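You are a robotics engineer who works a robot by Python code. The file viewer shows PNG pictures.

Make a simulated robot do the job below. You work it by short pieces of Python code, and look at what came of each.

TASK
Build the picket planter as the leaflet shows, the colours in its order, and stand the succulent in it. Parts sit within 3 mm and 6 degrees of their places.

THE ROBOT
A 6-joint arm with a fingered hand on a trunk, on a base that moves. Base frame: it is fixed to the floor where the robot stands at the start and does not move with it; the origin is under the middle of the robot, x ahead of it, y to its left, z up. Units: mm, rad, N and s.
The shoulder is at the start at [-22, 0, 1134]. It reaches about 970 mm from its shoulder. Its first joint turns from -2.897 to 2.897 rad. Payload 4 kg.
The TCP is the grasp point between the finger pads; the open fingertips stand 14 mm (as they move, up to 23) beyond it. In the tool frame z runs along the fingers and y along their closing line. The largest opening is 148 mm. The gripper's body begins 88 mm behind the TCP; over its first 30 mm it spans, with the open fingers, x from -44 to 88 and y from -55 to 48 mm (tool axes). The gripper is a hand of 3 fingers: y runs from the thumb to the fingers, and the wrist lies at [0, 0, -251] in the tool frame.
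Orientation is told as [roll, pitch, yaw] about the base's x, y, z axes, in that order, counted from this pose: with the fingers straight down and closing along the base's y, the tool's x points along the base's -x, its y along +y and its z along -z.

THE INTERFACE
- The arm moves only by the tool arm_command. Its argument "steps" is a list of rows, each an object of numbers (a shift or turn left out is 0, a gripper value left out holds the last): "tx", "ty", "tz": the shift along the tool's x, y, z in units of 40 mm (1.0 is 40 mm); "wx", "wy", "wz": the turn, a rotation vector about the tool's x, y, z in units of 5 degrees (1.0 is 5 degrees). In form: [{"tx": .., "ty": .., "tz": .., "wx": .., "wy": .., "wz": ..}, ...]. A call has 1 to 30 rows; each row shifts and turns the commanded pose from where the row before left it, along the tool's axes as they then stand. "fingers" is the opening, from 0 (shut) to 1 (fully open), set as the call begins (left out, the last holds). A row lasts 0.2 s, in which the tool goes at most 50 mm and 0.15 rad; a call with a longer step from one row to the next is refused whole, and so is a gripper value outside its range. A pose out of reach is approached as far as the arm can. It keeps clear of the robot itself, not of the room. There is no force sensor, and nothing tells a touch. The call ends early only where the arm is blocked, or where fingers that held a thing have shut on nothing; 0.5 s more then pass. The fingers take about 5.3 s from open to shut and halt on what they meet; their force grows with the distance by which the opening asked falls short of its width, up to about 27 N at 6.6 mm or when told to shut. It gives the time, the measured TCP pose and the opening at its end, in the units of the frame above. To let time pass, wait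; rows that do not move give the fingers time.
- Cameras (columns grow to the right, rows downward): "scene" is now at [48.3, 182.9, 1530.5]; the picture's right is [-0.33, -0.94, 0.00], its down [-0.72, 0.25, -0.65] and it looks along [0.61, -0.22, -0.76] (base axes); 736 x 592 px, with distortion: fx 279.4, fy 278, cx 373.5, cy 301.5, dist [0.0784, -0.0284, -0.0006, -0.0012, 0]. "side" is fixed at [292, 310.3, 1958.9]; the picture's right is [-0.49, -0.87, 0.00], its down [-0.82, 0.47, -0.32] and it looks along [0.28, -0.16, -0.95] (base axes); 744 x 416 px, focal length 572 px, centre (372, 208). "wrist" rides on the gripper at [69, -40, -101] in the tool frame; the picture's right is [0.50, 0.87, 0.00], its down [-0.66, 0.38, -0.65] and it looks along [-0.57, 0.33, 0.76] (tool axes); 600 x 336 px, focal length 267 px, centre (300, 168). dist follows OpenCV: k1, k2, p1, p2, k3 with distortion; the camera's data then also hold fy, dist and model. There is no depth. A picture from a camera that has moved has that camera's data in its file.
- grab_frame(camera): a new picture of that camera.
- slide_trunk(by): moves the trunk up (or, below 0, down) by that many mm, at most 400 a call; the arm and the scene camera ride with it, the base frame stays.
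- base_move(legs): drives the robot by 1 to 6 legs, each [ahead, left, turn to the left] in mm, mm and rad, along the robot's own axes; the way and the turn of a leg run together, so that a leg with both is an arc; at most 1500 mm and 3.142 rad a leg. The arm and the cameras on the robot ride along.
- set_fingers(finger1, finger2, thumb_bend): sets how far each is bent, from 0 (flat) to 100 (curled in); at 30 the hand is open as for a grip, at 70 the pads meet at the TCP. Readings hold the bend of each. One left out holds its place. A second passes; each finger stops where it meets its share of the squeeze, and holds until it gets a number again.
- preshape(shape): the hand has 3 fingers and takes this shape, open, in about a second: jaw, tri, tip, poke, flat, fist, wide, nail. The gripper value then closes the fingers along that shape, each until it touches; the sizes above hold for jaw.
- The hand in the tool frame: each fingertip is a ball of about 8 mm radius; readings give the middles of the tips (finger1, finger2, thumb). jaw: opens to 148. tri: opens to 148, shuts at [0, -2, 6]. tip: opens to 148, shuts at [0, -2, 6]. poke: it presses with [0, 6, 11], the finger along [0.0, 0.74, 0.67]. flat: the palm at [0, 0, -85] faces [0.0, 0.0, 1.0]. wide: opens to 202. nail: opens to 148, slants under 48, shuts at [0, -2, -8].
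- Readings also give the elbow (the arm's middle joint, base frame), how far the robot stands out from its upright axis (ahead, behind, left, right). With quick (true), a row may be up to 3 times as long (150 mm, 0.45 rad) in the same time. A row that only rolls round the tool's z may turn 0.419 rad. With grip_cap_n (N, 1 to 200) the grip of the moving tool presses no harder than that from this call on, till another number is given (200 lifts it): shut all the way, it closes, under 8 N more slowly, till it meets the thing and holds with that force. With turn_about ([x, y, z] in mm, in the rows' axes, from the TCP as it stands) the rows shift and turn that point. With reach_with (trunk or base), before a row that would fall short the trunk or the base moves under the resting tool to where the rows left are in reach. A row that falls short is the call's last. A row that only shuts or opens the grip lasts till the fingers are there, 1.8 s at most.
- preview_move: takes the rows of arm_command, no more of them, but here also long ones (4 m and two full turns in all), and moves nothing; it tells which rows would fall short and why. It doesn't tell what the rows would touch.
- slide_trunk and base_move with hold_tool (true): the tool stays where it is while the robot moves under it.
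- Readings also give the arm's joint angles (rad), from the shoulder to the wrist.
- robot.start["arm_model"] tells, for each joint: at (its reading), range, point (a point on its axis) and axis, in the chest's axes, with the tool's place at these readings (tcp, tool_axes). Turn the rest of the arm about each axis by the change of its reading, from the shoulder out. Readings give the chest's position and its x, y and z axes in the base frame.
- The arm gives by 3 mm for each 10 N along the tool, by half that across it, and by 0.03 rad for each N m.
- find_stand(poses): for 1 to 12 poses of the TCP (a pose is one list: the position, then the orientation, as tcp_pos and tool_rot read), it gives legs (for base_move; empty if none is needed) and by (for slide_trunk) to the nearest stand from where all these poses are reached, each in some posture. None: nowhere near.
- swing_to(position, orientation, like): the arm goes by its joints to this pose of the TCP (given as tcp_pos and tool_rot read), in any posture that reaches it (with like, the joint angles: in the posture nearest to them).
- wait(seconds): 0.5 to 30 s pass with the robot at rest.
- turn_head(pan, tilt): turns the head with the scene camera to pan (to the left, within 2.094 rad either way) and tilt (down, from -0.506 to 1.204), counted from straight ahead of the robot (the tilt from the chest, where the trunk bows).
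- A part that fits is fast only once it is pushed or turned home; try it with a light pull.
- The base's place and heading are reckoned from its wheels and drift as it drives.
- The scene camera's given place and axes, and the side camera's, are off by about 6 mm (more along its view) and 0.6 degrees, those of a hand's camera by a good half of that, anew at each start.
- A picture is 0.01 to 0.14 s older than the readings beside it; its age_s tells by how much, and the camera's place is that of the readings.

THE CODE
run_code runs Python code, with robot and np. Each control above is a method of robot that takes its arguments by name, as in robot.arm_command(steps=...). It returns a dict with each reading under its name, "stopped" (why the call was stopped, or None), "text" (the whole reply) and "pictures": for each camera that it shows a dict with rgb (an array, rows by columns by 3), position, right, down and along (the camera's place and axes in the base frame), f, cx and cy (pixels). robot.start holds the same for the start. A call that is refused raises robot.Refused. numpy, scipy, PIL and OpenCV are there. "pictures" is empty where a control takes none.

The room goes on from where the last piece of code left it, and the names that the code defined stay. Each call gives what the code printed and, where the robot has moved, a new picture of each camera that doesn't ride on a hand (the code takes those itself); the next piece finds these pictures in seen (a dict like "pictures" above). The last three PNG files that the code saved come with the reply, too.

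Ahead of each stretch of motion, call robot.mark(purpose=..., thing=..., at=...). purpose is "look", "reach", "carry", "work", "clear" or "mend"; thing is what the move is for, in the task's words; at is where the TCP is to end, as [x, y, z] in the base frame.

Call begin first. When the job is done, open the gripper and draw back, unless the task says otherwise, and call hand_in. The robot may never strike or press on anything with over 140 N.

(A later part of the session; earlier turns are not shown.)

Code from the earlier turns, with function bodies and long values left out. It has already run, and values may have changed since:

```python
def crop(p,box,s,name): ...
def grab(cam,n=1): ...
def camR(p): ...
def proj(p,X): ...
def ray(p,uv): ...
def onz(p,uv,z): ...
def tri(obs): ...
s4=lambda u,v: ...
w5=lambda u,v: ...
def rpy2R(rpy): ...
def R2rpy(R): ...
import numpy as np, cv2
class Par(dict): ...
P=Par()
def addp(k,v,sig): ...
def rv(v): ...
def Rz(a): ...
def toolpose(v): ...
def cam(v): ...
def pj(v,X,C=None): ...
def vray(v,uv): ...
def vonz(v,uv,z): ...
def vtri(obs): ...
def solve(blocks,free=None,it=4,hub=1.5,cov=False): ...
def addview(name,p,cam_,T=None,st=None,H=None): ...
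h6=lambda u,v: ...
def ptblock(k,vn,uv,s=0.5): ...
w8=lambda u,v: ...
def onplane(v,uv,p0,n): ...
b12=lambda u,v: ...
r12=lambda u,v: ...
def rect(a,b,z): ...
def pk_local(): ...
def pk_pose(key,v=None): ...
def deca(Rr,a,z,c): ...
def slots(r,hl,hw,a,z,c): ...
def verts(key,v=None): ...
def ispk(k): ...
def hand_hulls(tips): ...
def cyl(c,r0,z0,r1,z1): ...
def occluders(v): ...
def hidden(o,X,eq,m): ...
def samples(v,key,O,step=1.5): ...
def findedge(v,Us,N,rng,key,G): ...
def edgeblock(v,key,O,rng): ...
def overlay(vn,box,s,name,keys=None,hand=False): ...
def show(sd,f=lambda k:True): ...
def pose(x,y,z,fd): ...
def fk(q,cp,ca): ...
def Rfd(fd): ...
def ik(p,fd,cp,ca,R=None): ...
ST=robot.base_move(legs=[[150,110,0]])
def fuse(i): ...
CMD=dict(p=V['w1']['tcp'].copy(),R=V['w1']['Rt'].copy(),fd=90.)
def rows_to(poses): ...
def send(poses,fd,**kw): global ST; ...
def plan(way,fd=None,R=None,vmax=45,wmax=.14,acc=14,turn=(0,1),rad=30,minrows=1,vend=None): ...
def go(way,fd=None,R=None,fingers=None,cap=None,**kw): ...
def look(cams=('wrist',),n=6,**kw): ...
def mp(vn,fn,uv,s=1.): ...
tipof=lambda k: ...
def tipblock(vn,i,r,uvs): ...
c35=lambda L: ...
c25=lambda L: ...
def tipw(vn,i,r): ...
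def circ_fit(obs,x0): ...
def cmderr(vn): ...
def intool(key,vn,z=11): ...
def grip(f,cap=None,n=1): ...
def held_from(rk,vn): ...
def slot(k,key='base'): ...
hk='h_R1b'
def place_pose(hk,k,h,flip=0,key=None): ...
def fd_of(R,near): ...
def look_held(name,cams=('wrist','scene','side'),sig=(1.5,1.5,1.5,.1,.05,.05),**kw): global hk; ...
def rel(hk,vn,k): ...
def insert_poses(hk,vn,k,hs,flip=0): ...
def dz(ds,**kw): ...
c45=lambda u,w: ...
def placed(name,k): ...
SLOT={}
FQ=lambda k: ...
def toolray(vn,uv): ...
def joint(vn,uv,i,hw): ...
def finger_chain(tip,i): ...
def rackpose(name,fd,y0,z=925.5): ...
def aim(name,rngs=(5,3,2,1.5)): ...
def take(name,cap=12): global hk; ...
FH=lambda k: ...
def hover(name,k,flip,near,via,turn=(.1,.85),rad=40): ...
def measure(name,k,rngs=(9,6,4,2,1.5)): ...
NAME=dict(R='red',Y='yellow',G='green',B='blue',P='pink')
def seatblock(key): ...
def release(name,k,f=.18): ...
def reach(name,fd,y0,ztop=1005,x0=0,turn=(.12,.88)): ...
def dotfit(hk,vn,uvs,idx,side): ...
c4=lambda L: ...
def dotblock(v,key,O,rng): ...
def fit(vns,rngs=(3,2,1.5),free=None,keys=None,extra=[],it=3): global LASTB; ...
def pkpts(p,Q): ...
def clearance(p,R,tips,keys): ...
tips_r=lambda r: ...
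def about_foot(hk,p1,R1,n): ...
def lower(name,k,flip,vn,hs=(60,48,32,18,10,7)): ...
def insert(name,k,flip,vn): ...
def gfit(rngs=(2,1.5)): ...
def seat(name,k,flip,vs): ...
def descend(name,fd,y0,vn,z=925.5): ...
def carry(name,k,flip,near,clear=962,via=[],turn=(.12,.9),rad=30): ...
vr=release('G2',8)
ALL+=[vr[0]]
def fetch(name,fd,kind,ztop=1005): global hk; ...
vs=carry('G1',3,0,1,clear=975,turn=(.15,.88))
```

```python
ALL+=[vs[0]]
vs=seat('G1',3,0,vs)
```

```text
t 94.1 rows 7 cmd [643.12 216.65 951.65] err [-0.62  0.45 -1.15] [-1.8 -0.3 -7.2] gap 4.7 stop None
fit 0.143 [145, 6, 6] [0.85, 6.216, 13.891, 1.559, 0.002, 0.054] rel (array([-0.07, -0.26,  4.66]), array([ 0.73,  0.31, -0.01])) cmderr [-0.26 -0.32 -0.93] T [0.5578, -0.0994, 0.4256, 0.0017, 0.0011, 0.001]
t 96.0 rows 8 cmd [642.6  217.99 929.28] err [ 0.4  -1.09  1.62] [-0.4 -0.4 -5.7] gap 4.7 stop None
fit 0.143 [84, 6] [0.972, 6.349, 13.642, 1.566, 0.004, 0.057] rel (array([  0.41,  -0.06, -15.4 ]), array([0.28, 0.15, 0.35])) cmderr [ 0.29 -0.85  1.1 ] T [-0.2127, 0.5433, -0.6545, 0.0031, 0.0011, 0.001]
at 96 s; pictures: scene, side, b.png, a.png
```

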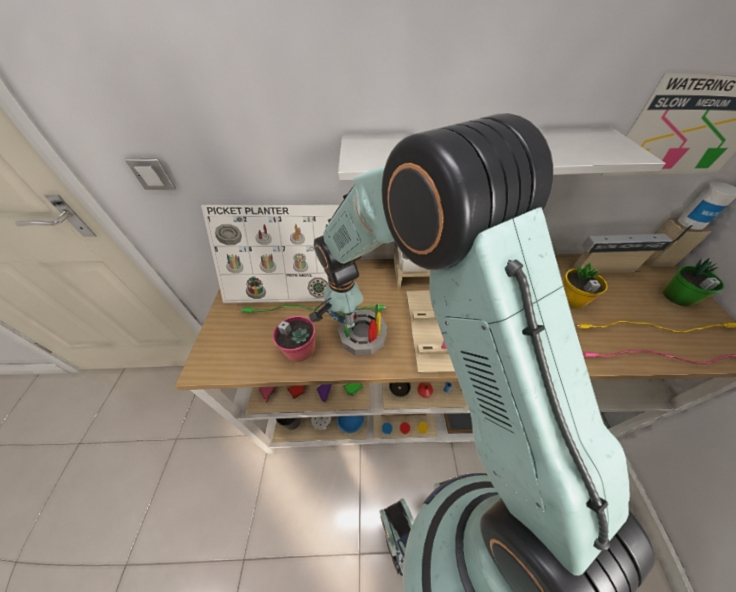

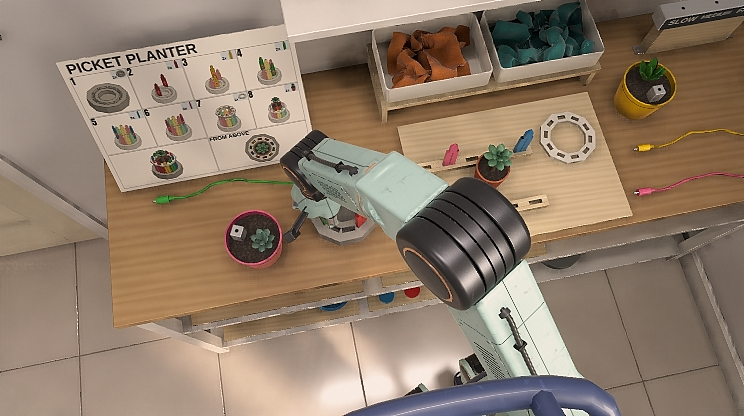

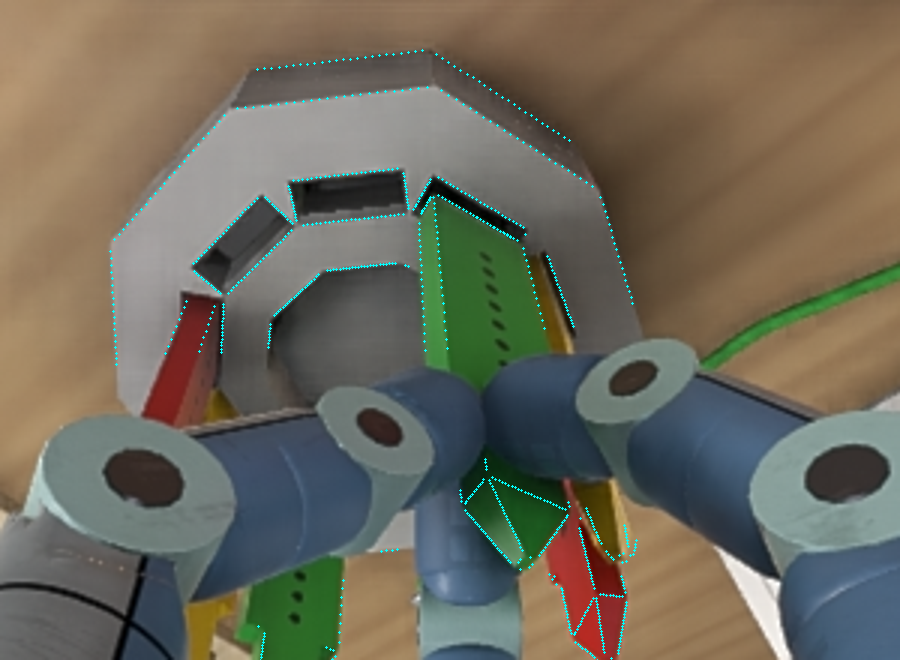

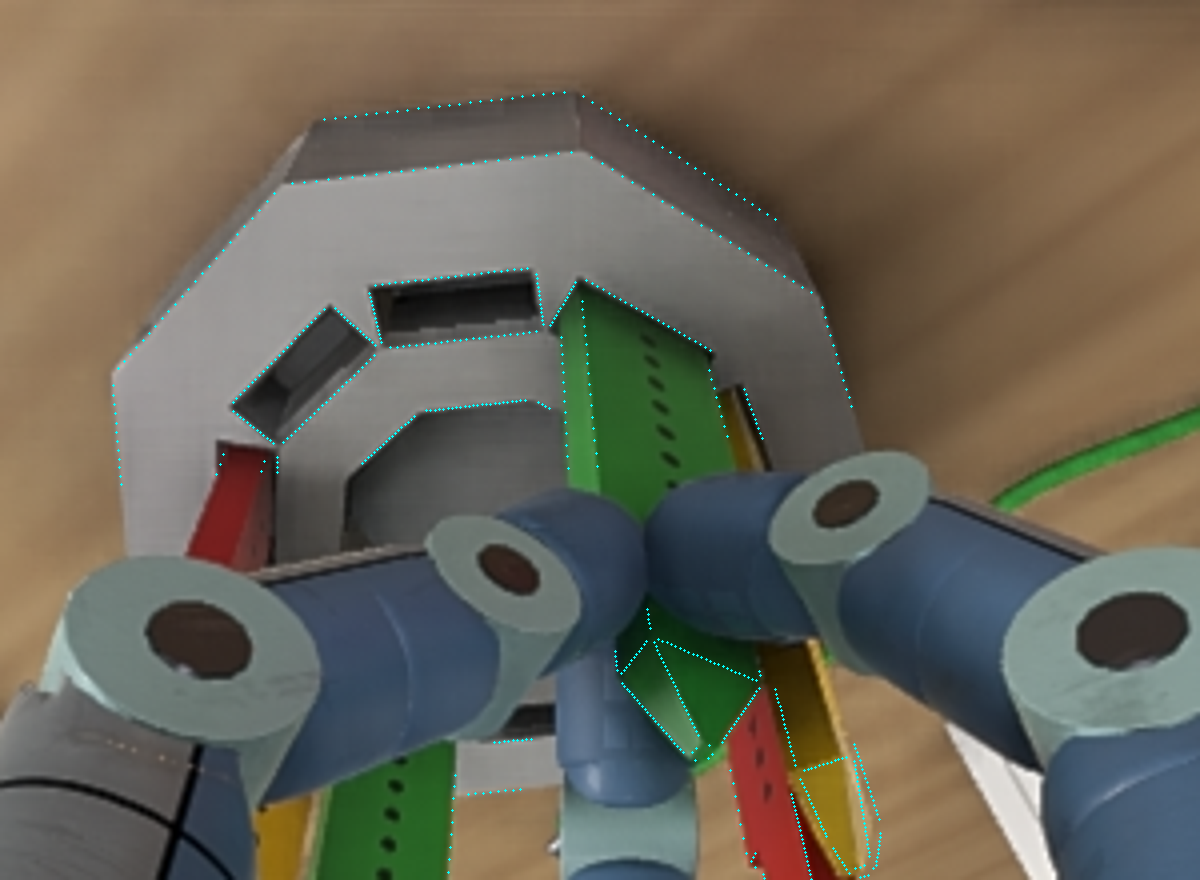

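```python
vr=release('G1',3); ALL+=[vr[0]]
gfit((3,2,1.5))
def status():
    for k,s in SLOT.items(): print(k,s,*rel(k,'w0',s))
status()
assert rel('p_G1',vr[0],3)[0][2]<-14.5
fetch('B2',-18.2,'A')
vs=carry('B2',9,0,-53,clear=975,turn=(.15,.88))
```

```text
t 97.2 rows 1 cmd [642.6  217.99 929.28] err [ 0.4   0.11 -1.58] [ 2.6 -0.3 -2.7] gap 26.0 stop None
[63.0, 63.0, 63.0] [[18.0, 10.7, 5.9], [-18.0, 11.0, 5.7], [0.2, -21.4, 6.4]]
seated 0.153 (array([  0.15,   0.05, -15.07]), array([-0.16, -0.09, -0.01])) T [0.2546, -0.062, 0.7612, 0.0013, 0.0023, -0.0005]
0.1
Ring [558.238, -333.282, 837.756, -0.318, 0.0, 0.0] +- [0.252, 0.265, 0.345, 0.001, 0.0, 0.0]
base [650.46, 170.581, -0.29] +- [0.144, 0.141, 0.001]
c_wrist [-6.147, -0.726, 4.002, -0.005, -0.004, -0.001, -0.0] +- [0.132, 0.125, 0.298, 0.0, 0.001, 0.001, 0.0]
zb [854.679] +- [0.302]
zs_rack [908.535] +- [0.304]
p_R1 1 [  0.29   0.15 -15.96] [-0.04  0.03 -0.42]
p_R2 6 [ -0.13   0.01 -16.01] [ 0.05 -0.06 -0.58]
p_Y1 7 [  0.54   0.09 -15.85] [-0.   -0.02  0.07]
p_Y2 2 [  0.32  -0.16 -16.28] [0.03 0.11 0.47]
p_G2 8 [  0.25   0.2  -15.87] [-0.06 -0.03 -0.09]
p_G1 3 [  0.19  -0.04 -15.21] [-0.26 -0.18 -0.07]
t 101.3 rows 18 cmd [ 586.57 -221.56  906.5 ] err [-0.67  0.66 -2.9 ] [-1.6 -1.6 -3.6] gap 26.4 stop None
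in tool [ -0.27  -3.82 -14.54] 0.08
t 102.8 rows 1 cmd [ 586.57 -221.56  906.5 ] err [-0.67  0.86 -2.8 ] [-0.9  0.3 -3.6] gap 8.9 stop None
[70.0, 71.0, 67.0] [[6.7, 4.7, 3.9], [-5.9, 5.8, 4.4], [-0.5, -12.1, 5.7]]
exp [-0.421, -4.628, -4.421, 0.003, -0.001, 0.002]
0.085 [0.049, -3.949, -5.566, 0.002, 0.014, -0.015]
to [ 682.34  128.72 1002.76] -52.6
clearance [18.57  5.26  8.57] [31.38  5.9  12.1 ]
t 106.4 rows 16 cmd [ 682.34  128.72 1002.76] err [-0.14  0.88 -0.86] [-0.2 -1.4 -1.2] gap 8.0 stop None
fit 0.115 [176, 3, 16] [0.056, -4.67, -5.052, 0.0, 0.07, -0.008] rel (array([ 0.41,  2.01, 75.01]), array([ 1.61, -0.49, -0.05])) cmderr [ 0.01  0.47 -0.67] T [0.1969, 0.7447, 0.457, -0.0004, 0.0004, -0.0003]
at 106 s; pictures: scene, side, c.png, b.png, a.png
```

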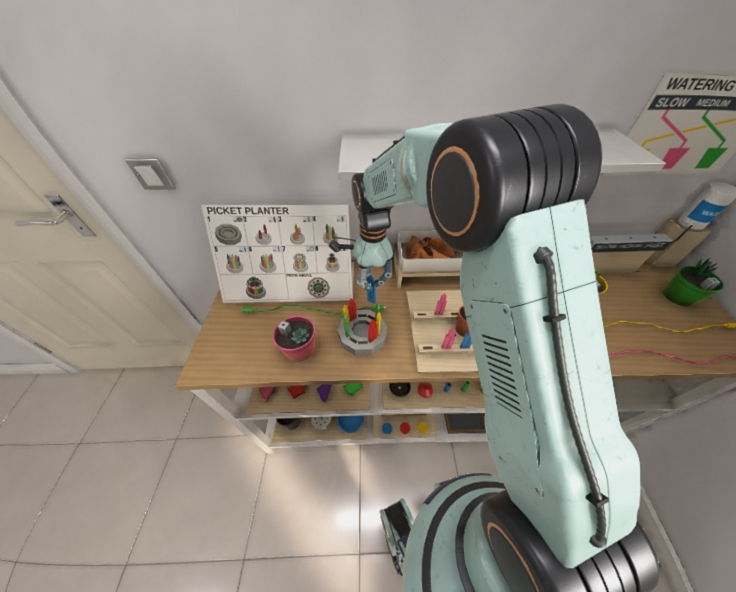

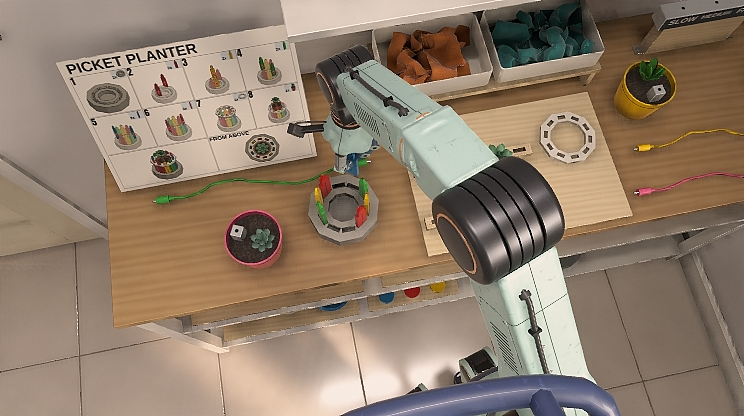

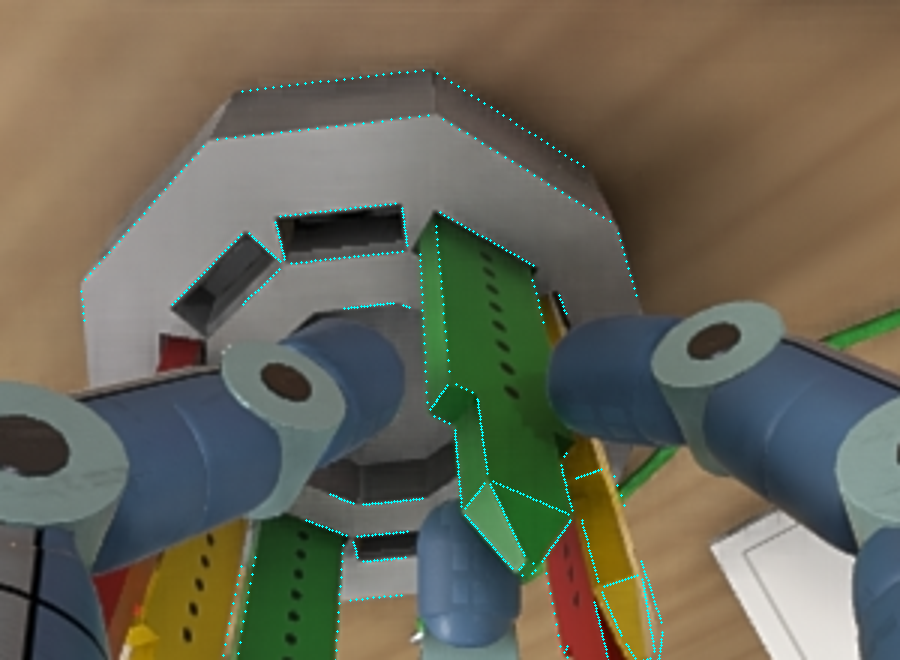

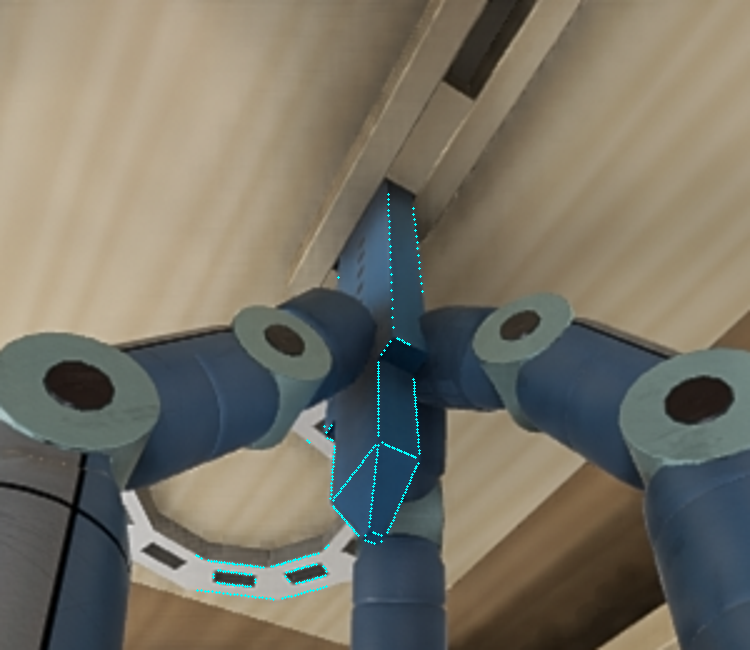

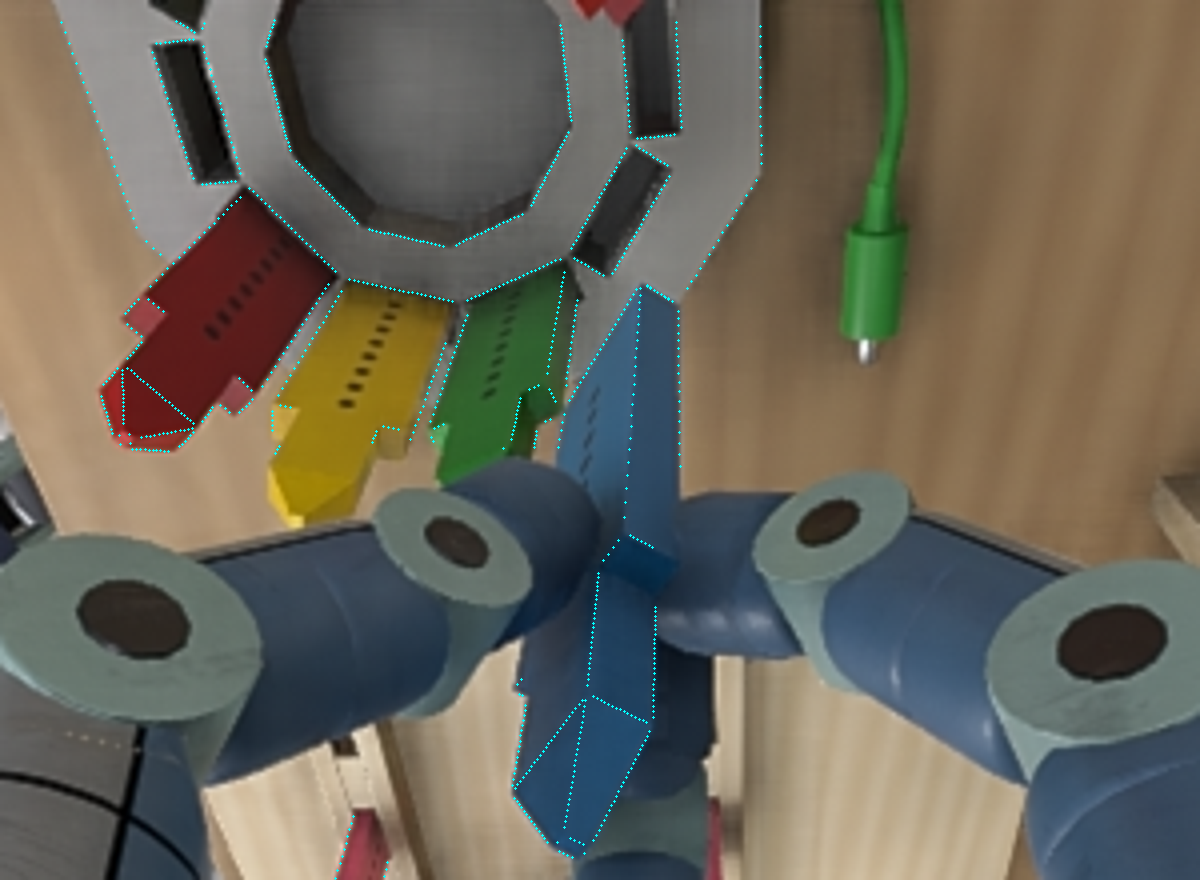

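```python
ALL+=[vs[0]]
q,Q=place_pose(hk,9,-16,0); print(clearance(q,Q,ST['fingertips'],list(SLOT)),clearance(q,Q,tips_r(21),list(SLOT)))
vs=seat('B2',9,0,vs)
```

```text
[18.5   4.85  8.62] [31.19  5.22 12.49]
t 108.2 rows 7 cmd [682.19 128.67 933.53] err [ 0.61  0.53 -0.13] [-4.8  0.5 -1.3] gap 8.0 stop None
fit 0.133 [149, 4] [-0.239, -4.549, -4.632, -0.004, 0.068, -0.003] rel (array([0.61, 0.16, 5.19]), array([ 0.07,  0.11, -0.28])) cmderr [-0.38  0.1  -0.9 ] T [-0.0814, 0.2399, -0.2635, -0.0008, -0.0012, -0.0002]
t 110.0 rows 8 cmd [682.68 129.21 910.65] err [-0.98  0.89  0.35] [-2.3 -3.1 -6.8] gap 8.1 stop None
fit 0.15 [111] [0.214, -4.691, -5.787, 0.011, 0.078, -0.025] rel (array([  0.72,   0.83, -15.03]), array([ 0.69, -1.07,  0.62])) cmderr [-0.12  0.28  0.57] T [0.5012, -0.2027, -0.1781, 0.0002, 0.0007, 0.0009]
at 110 s; pictures: scene, side, b.png, a.png
```

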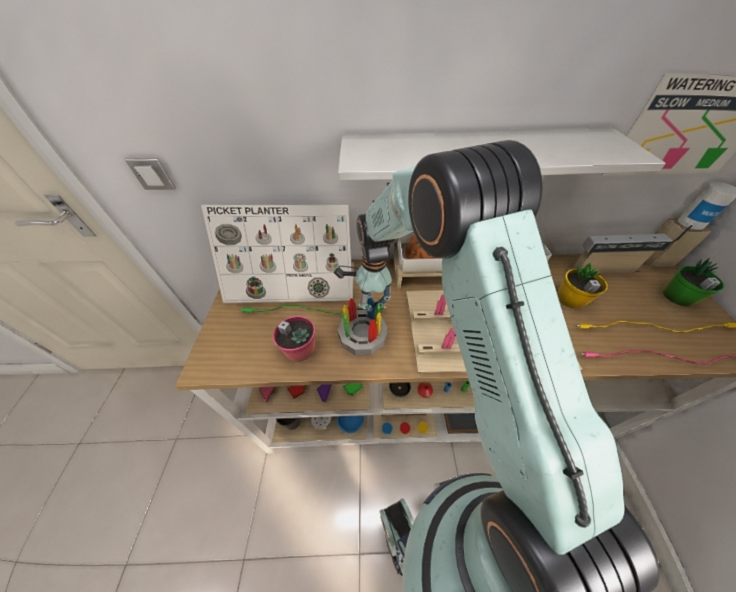

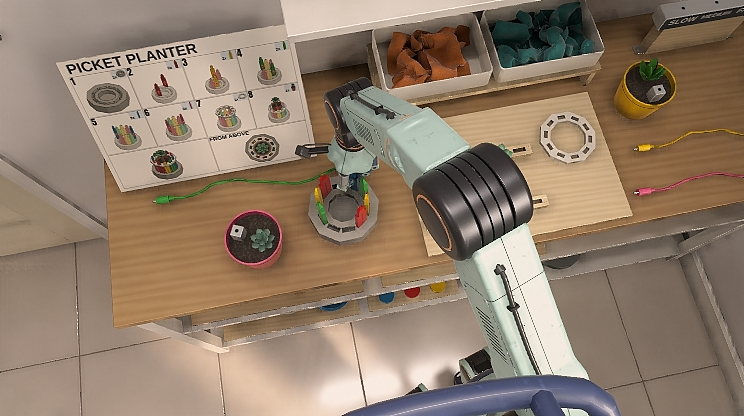

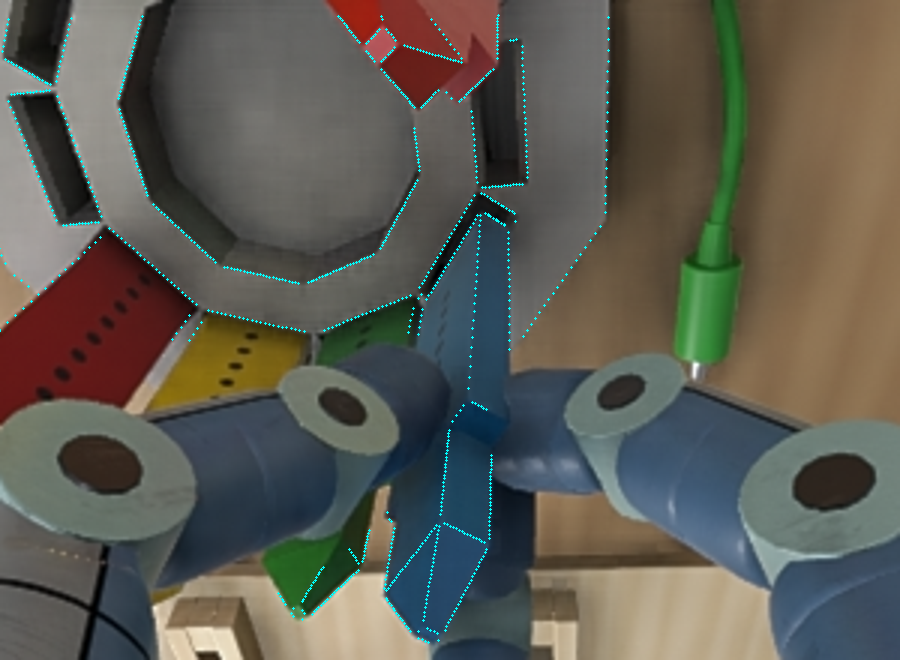

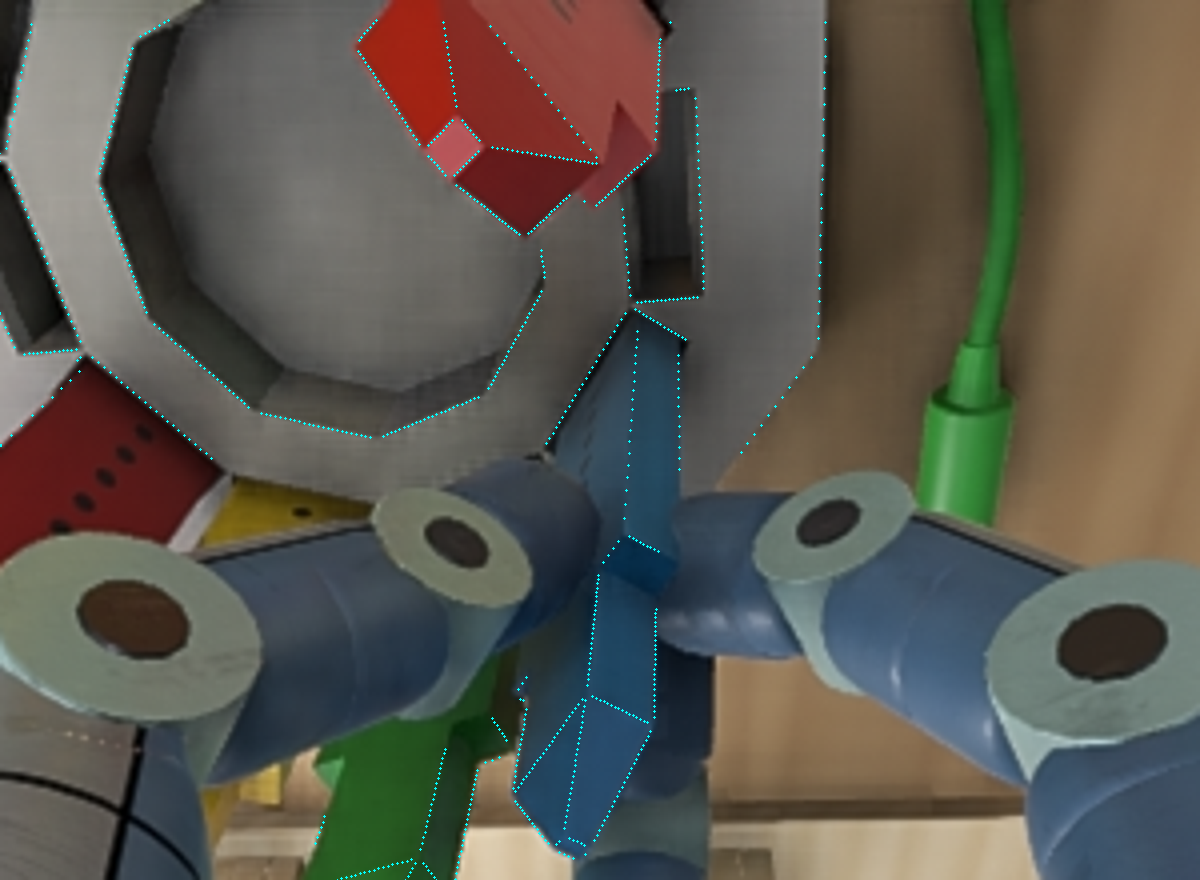

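```python
vr=release('B2',9); ALL+=[vr[0]]
assert rel('p_B2',vr[0],9)[0][2]<-14.5
fetch('B1',71.8,'C')
vs=carry('B1',4,1,37,clear=965,turn=(.2,.88))
```

```text
t 111.0 rows 1 cmd [682.68 129.21 910.65] err [-1.08 -0.11 -1.15] [-4.3 -2.1 -6.8] gap 25.8 stop None
[63.0, 63.0, 63.0] [[18.9, 11.4, 6.8], [-19.5, 11.4, 5.9], [0.5, -21.8, 6.1]]
seated 0.139 (array([ -0.04,  -0.08, -15.67]), array([ 0.29, -0.26, -0.98])) T [0.2389, -0.1895, -0.6128, 0.0007, 0.0005, 0.0007]
t 116.0 rows 23 cmd [500.06 -87.11 926.  ] err [-1.66  0.81 -1.2 ] [2.2 0.3 2.6] gap 26.3 stop None
in tool [-0.71  1.94  5.55] 0.094
t 117.4 rows 1 cmd [500.06 -87.11 926.  ] err [-1.56  0.71 -1.2 ] [ 1.6 -1.6  2.7] gap 6.4 stop None
[69.0, 70.0, 68.0] [[9.0, 3.1, 5.5], [-8.5, 3.7, 5.1], [-0.2, -7.0, 4.8]]
exp [-0.678, 2.119, 16.313, -1.582, -0.001, -0.001]
0.107 [0.883, 4.011, 12.101, -1.537, 0.046, 0.015]
to [ 618.36  205.86 1019.7 ] 36.5
clearance [12.4   9.57 20.09] [14.11  9.81 18.9 ]
t 120.8 rows 15 cmd [ 618.36  205.86 1019.7 ] err [-0.86  1.14 -2.1 ] [-0.5  4.6 -0.3] gap 5.6 stop None
fit 0.12 [123, 6] [1.903, 3.249, 12.609, -1.563, 0.005, -0.028] rel (array([ 0.06,  1.19, 73.26]), array([-0.08, -0.61, -0.41])) cmderr [-0.27 -0.38 -1.62] T [0.6008, -0.5508, 0.4832, 0.0004, 0.0004, -0.0002]
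at 121 s; pictures: scene, side, c.png, b.png, a.png
```

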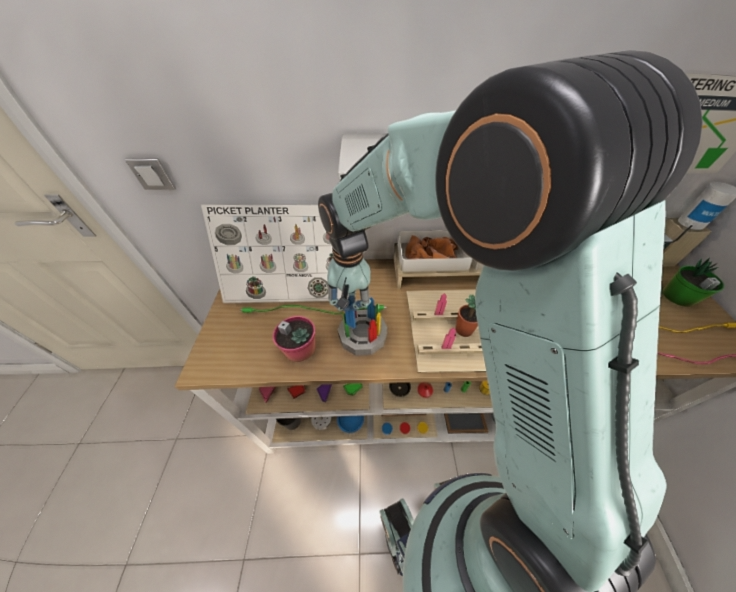

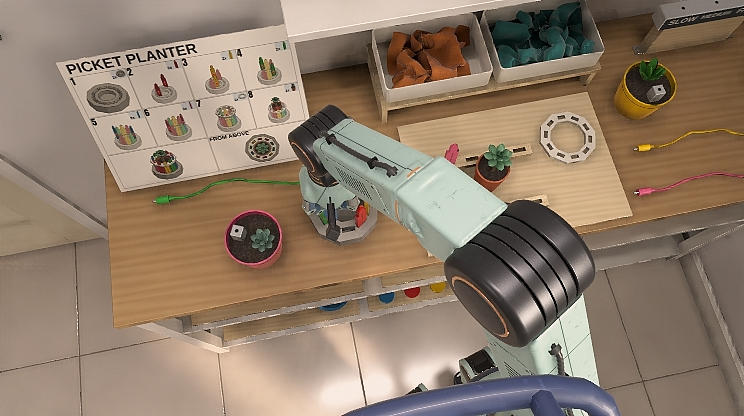

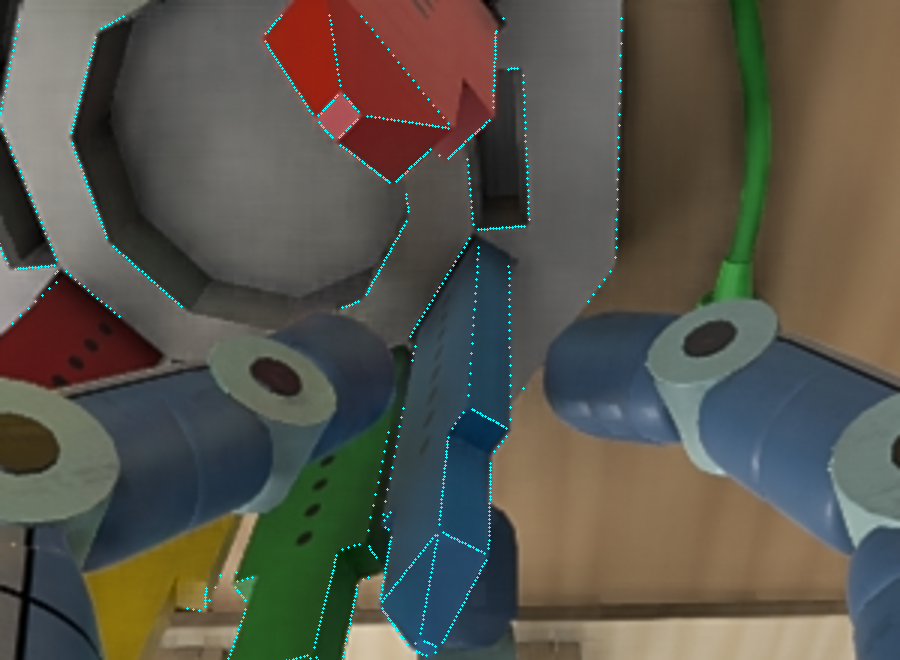

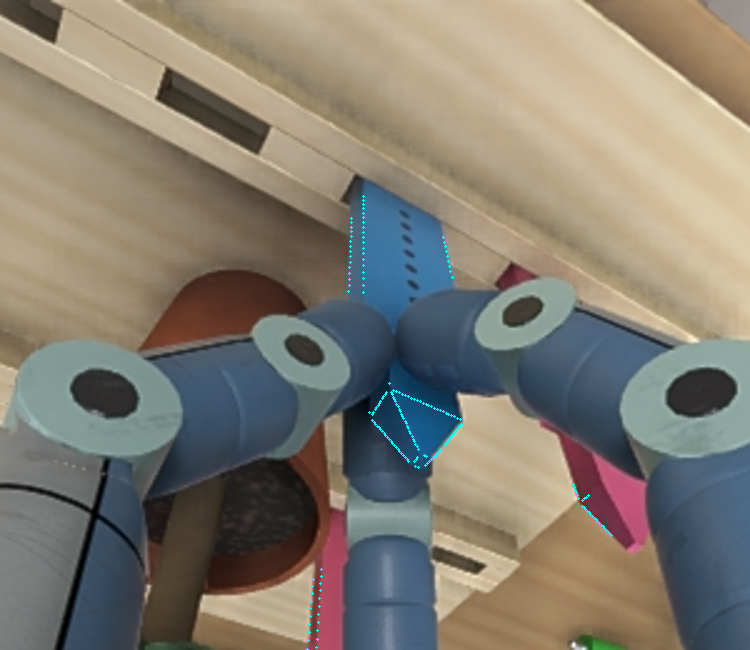

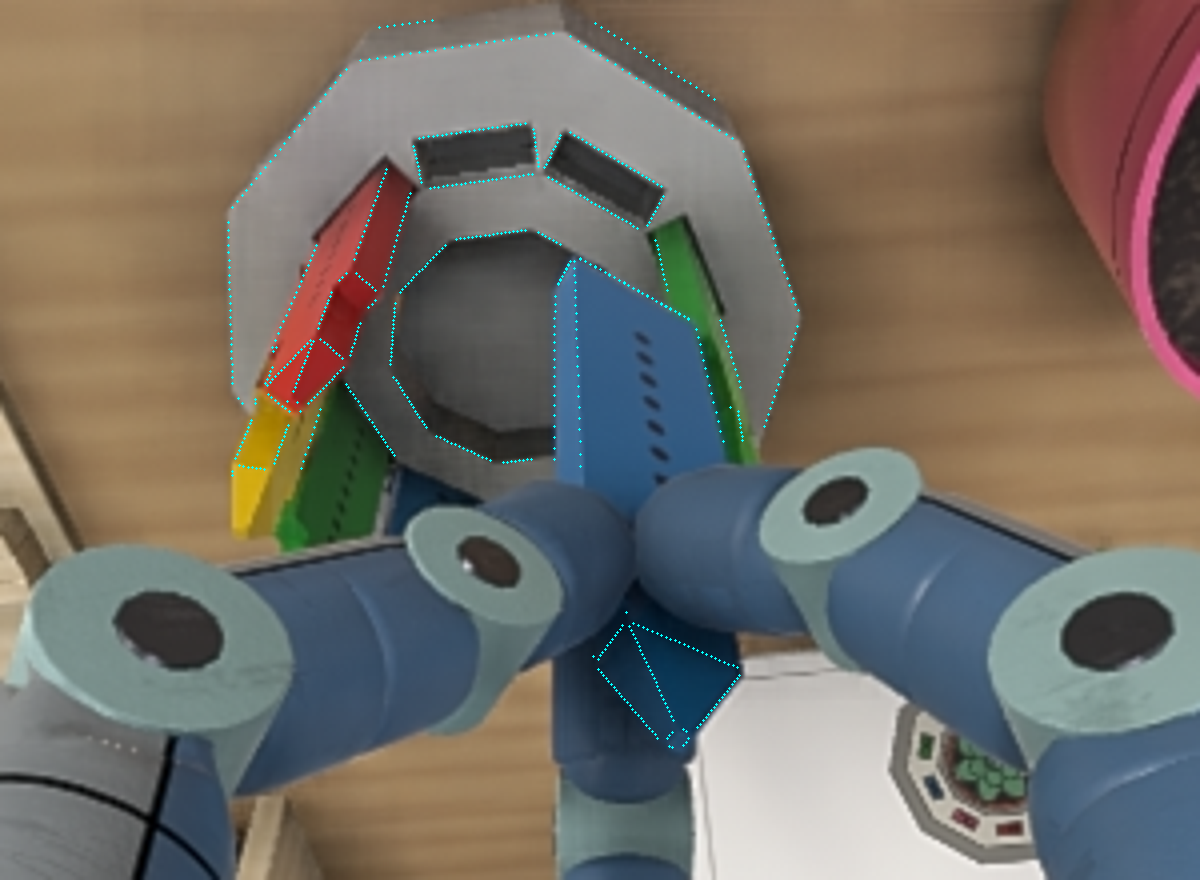

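```python
ALL+=[vs[0]]
vs=seat('B1',4,1,vs)
```

```text
t 122.4 rows 7 cmd [619.85 205.26 952.16] err [-0.85  0.04 -2.26] [-2.7 -3.9  0.1] gap 6.1 stop None
fit 0.161 [135, 6] [0.984, 4.2, 13.801, -1.569, -0.01, -0.039] rel (array([ 0.12, -0.27,  4.48]), array([ 0.48,  0.5 , -0.27])) cmderr [-0.43 -0.38 -1.66] T [0.0876, -0.0318, -0.0375, 0.0005, 0.0007, -0.0001]
t 124.3 rows 8 cmd [618.41 205.44 929.82] err [ 0.29 -0.64 -0.22] [-1.8  1.  -4.3] gap 6.8 stop None
fit 0.19 [71, 6] [0.77, 4.574, 13.48, -1.552, -0.011, -0.035] rel (array([  0.1 ,  -0.21, -15.78]), array([0.24, 0.13, 0.65])) cmderr [-0.15 -0.57  0.08] T [0.2831, 0.6457, 0.087, -0.0009, 0.004, -0.0011]
at 124 s; pictures: scene, side, b.png, a.png
```

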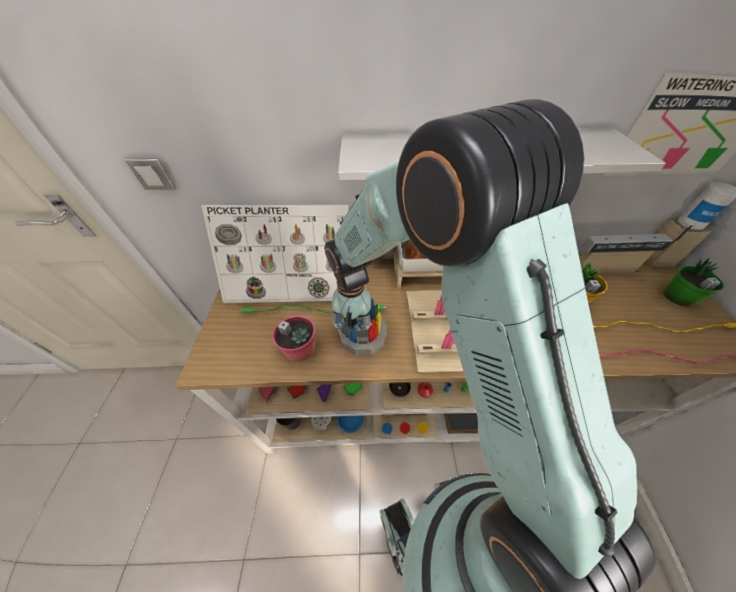

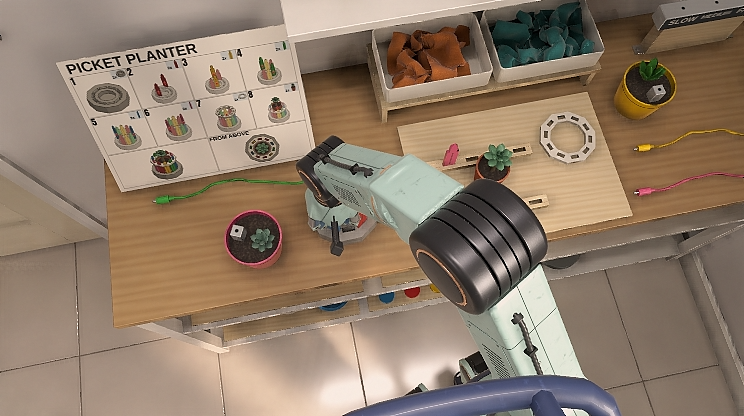

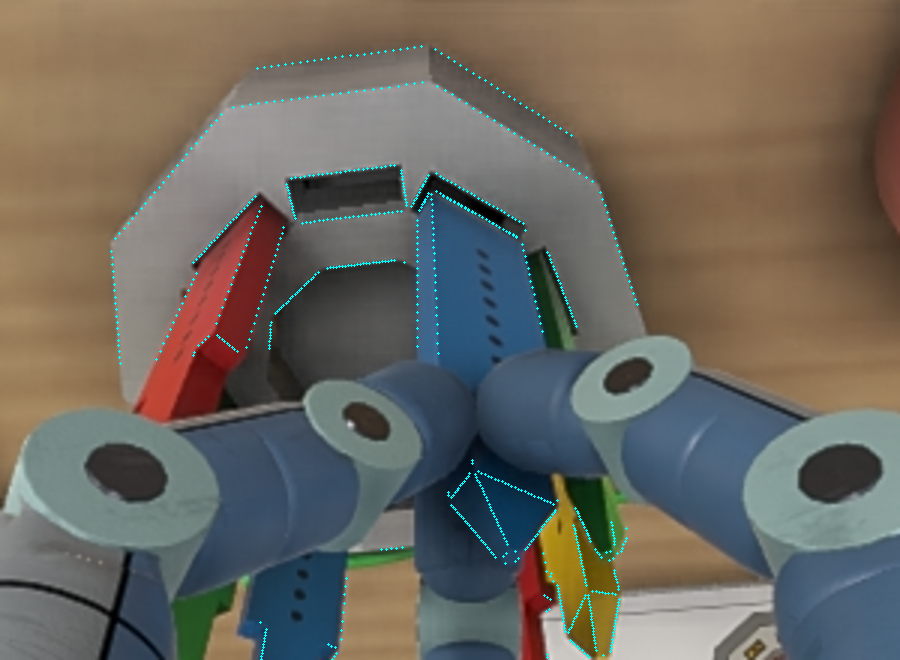

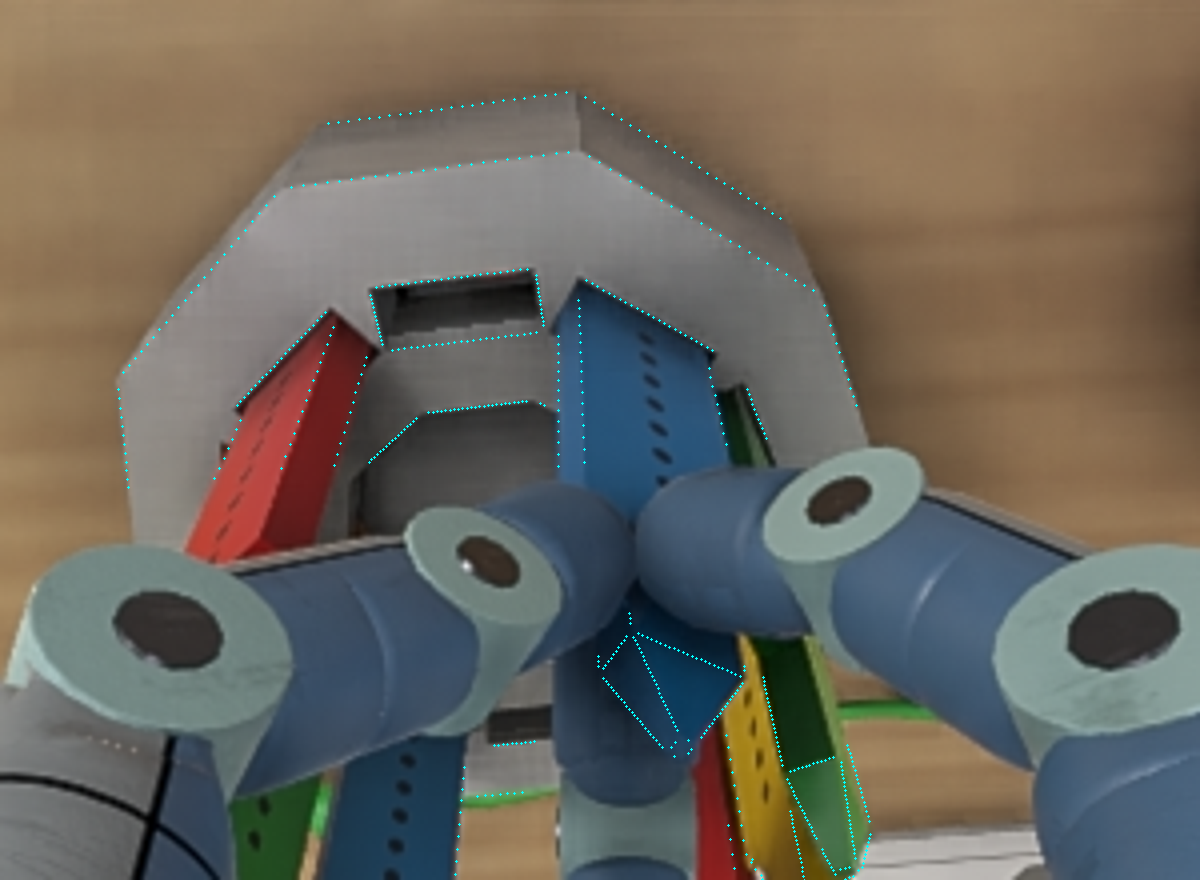

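```python
vr=release('B1',4); ALL+=[vr[0]]
assert rel('p_B1',vr[0],4)[0][2]<-14.3
fetch('P2',-18.2,'A'); P[hk][4]=.055
vs=carry('P2',0,0,-17,clear=955,turn=(.15,.88))
```

```text
t 125.5 rows 1 cmd [618.41 205.44 929.82] err [ 0.19  0.16 -1.72] [-3.8  2.  -3.3] gap 26.8 stop None
[63.0, 63.0, 63.0] [[19.3, 10.9, 6.3], [-18.4, 10.1, 6.1], [0.0, -21.3, 5.2]]
seated 0.189 (array([  0.11,  -0.07, -15.37]), array([-0.04,  0.08, -0.09])) T [0.2004, 0.1777, -0.751, -0.0006, 0.003, -0.0012]
t 128.7 rows 14 cmd [634.62 -73.31 906.5 ] err [-1.32 -1.19 -0.5 ] [ 0.3 -5.4 -3.6] gap 25.7 stop None
in tool [  0.47  -3.82 -13.5 ] 0.086
t 130.1 rows 1 cmd [634.62 -73.31 906.5 ] err [-1.62 -1.09 -0.4 ] [ 2.9 -4.1 -3.6] gap 8.8 stop None
[71.0, 71.0, 67.0] [[6.4, 5.0, 3.8], [-5.6, 5.1, 4.0], [-0.5, -12.8, 5.0]]
exp [1.01, -4.01, -2.39, 0.003, -0.003, -0.003]
0.11 [0.889, -4.447, -5.238, 0.007, 0.019, -0.012]
to [ 700.82  155.47 1002.7 ] -16.6
clearance [4.87 4.98 7.83] [ 5.53  5.73 11.48]
t 133.1 rows 13 cmd [ 700.82  155.47 1002.7 ] err [-1.72  0.83 -1.  ] [ 0.7 -1.2  2.4] gap 8.7 stop None
fit 0.113 [235, 3, 17] [0.522, -5.718, -4.733, 0.005, 0.04, 0.008] rel (array([-0.75, -3.31, 73.71]), array([-0.87,  0.38,  0.27])) cmderr [-1.3   0.18 -1.69] T [0.5838, -0.178, -0.1748, -0.0016, 0.0021, -0.0015]
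at 133 s; pictures: scene, side, c.png, b.png, a.png
```

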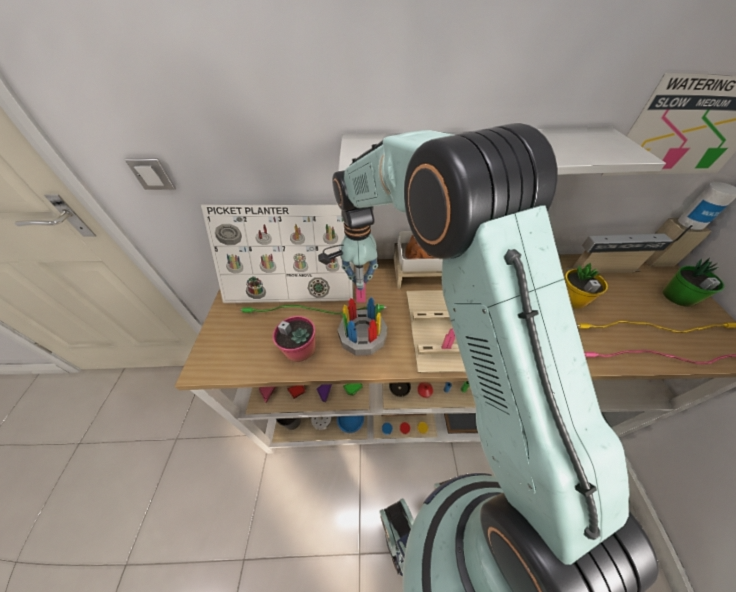

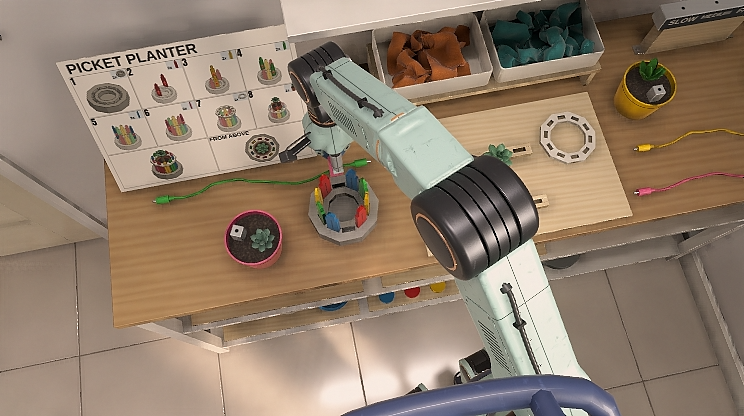

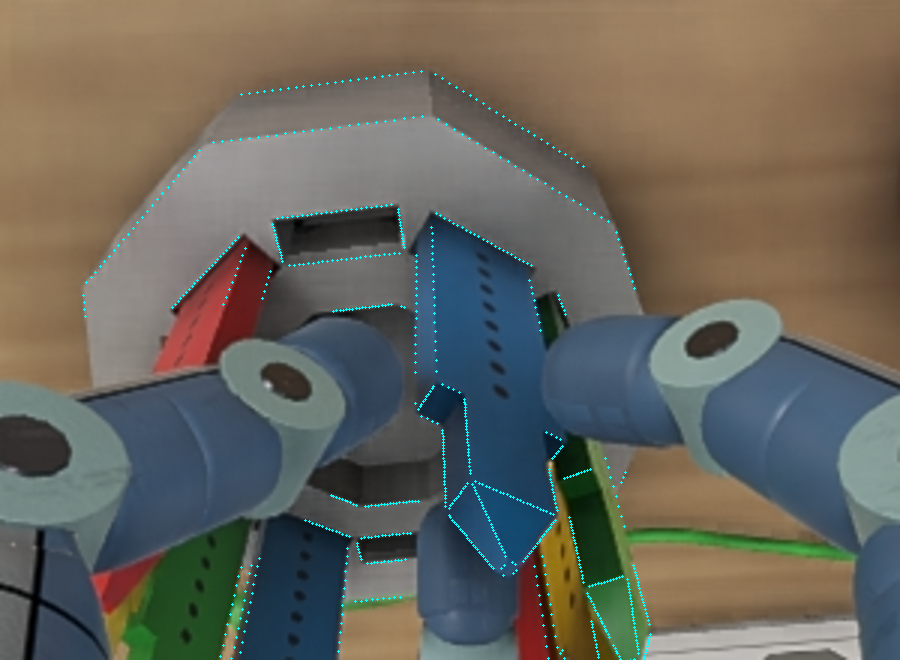

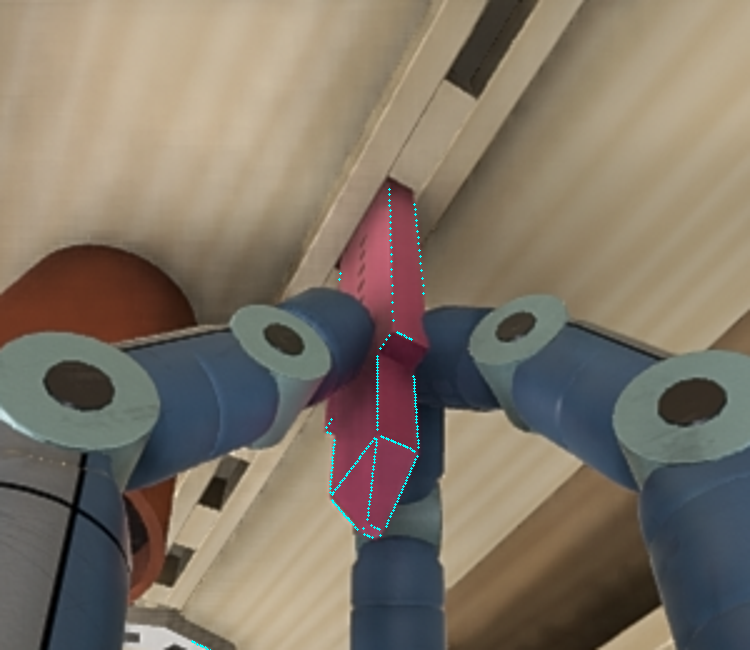

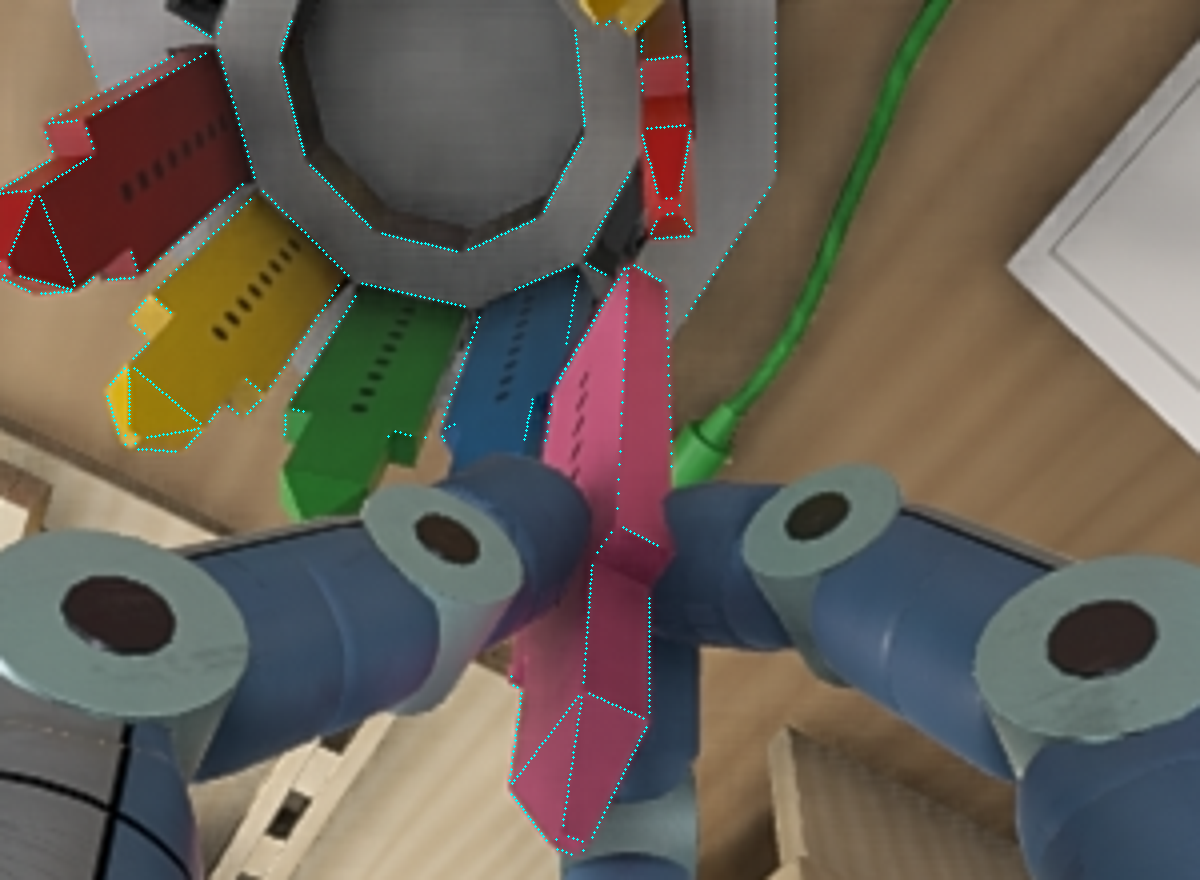

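```python
ALL+=[vs[0]]
vs=seat('P2',0,0,vs)
```

```text
t 134.8 rows 7 cmd [702.59 154.6  934.75] err [-0.69  0.3  -1.65] [-2.8 -0.3 -3.9] gap 8.7 stop None
fit 0.136 [151, 3] [0.848, -5.865, -5.102, 0.008, 0.042, 0.003] rel (array([0.65, 0.67, 6.5 ]), array([ 0.16, -0.45, -0.02])) cmderr [-0.59 -0.41 -1.21] T [-0.5647, -0.3077, 0.5468, -0.0009, 0.0019, -0.0005]
t 136.5 rows 8 cmd [702.05 154.73 910.49] err [-0.65  1.37  0.91] [-1.1 -8.4 -2.5] gap 8.9 stop None
fit 0.161 [99] [1.161, -5.842, -5.246, -0.005, 0.033, 0.009] rel (array([ -0.78,  -0.11, -15.33]), array([-0.2 ,  0.36, -0.8 ])) cmderr [-0.34 -0.4   1.08] T [-0.0073, -0.7396, -0.1, -0.0009, 0.0028, -0.0006]
at 137 s; pictures: scene, side, b.png, a.png
```

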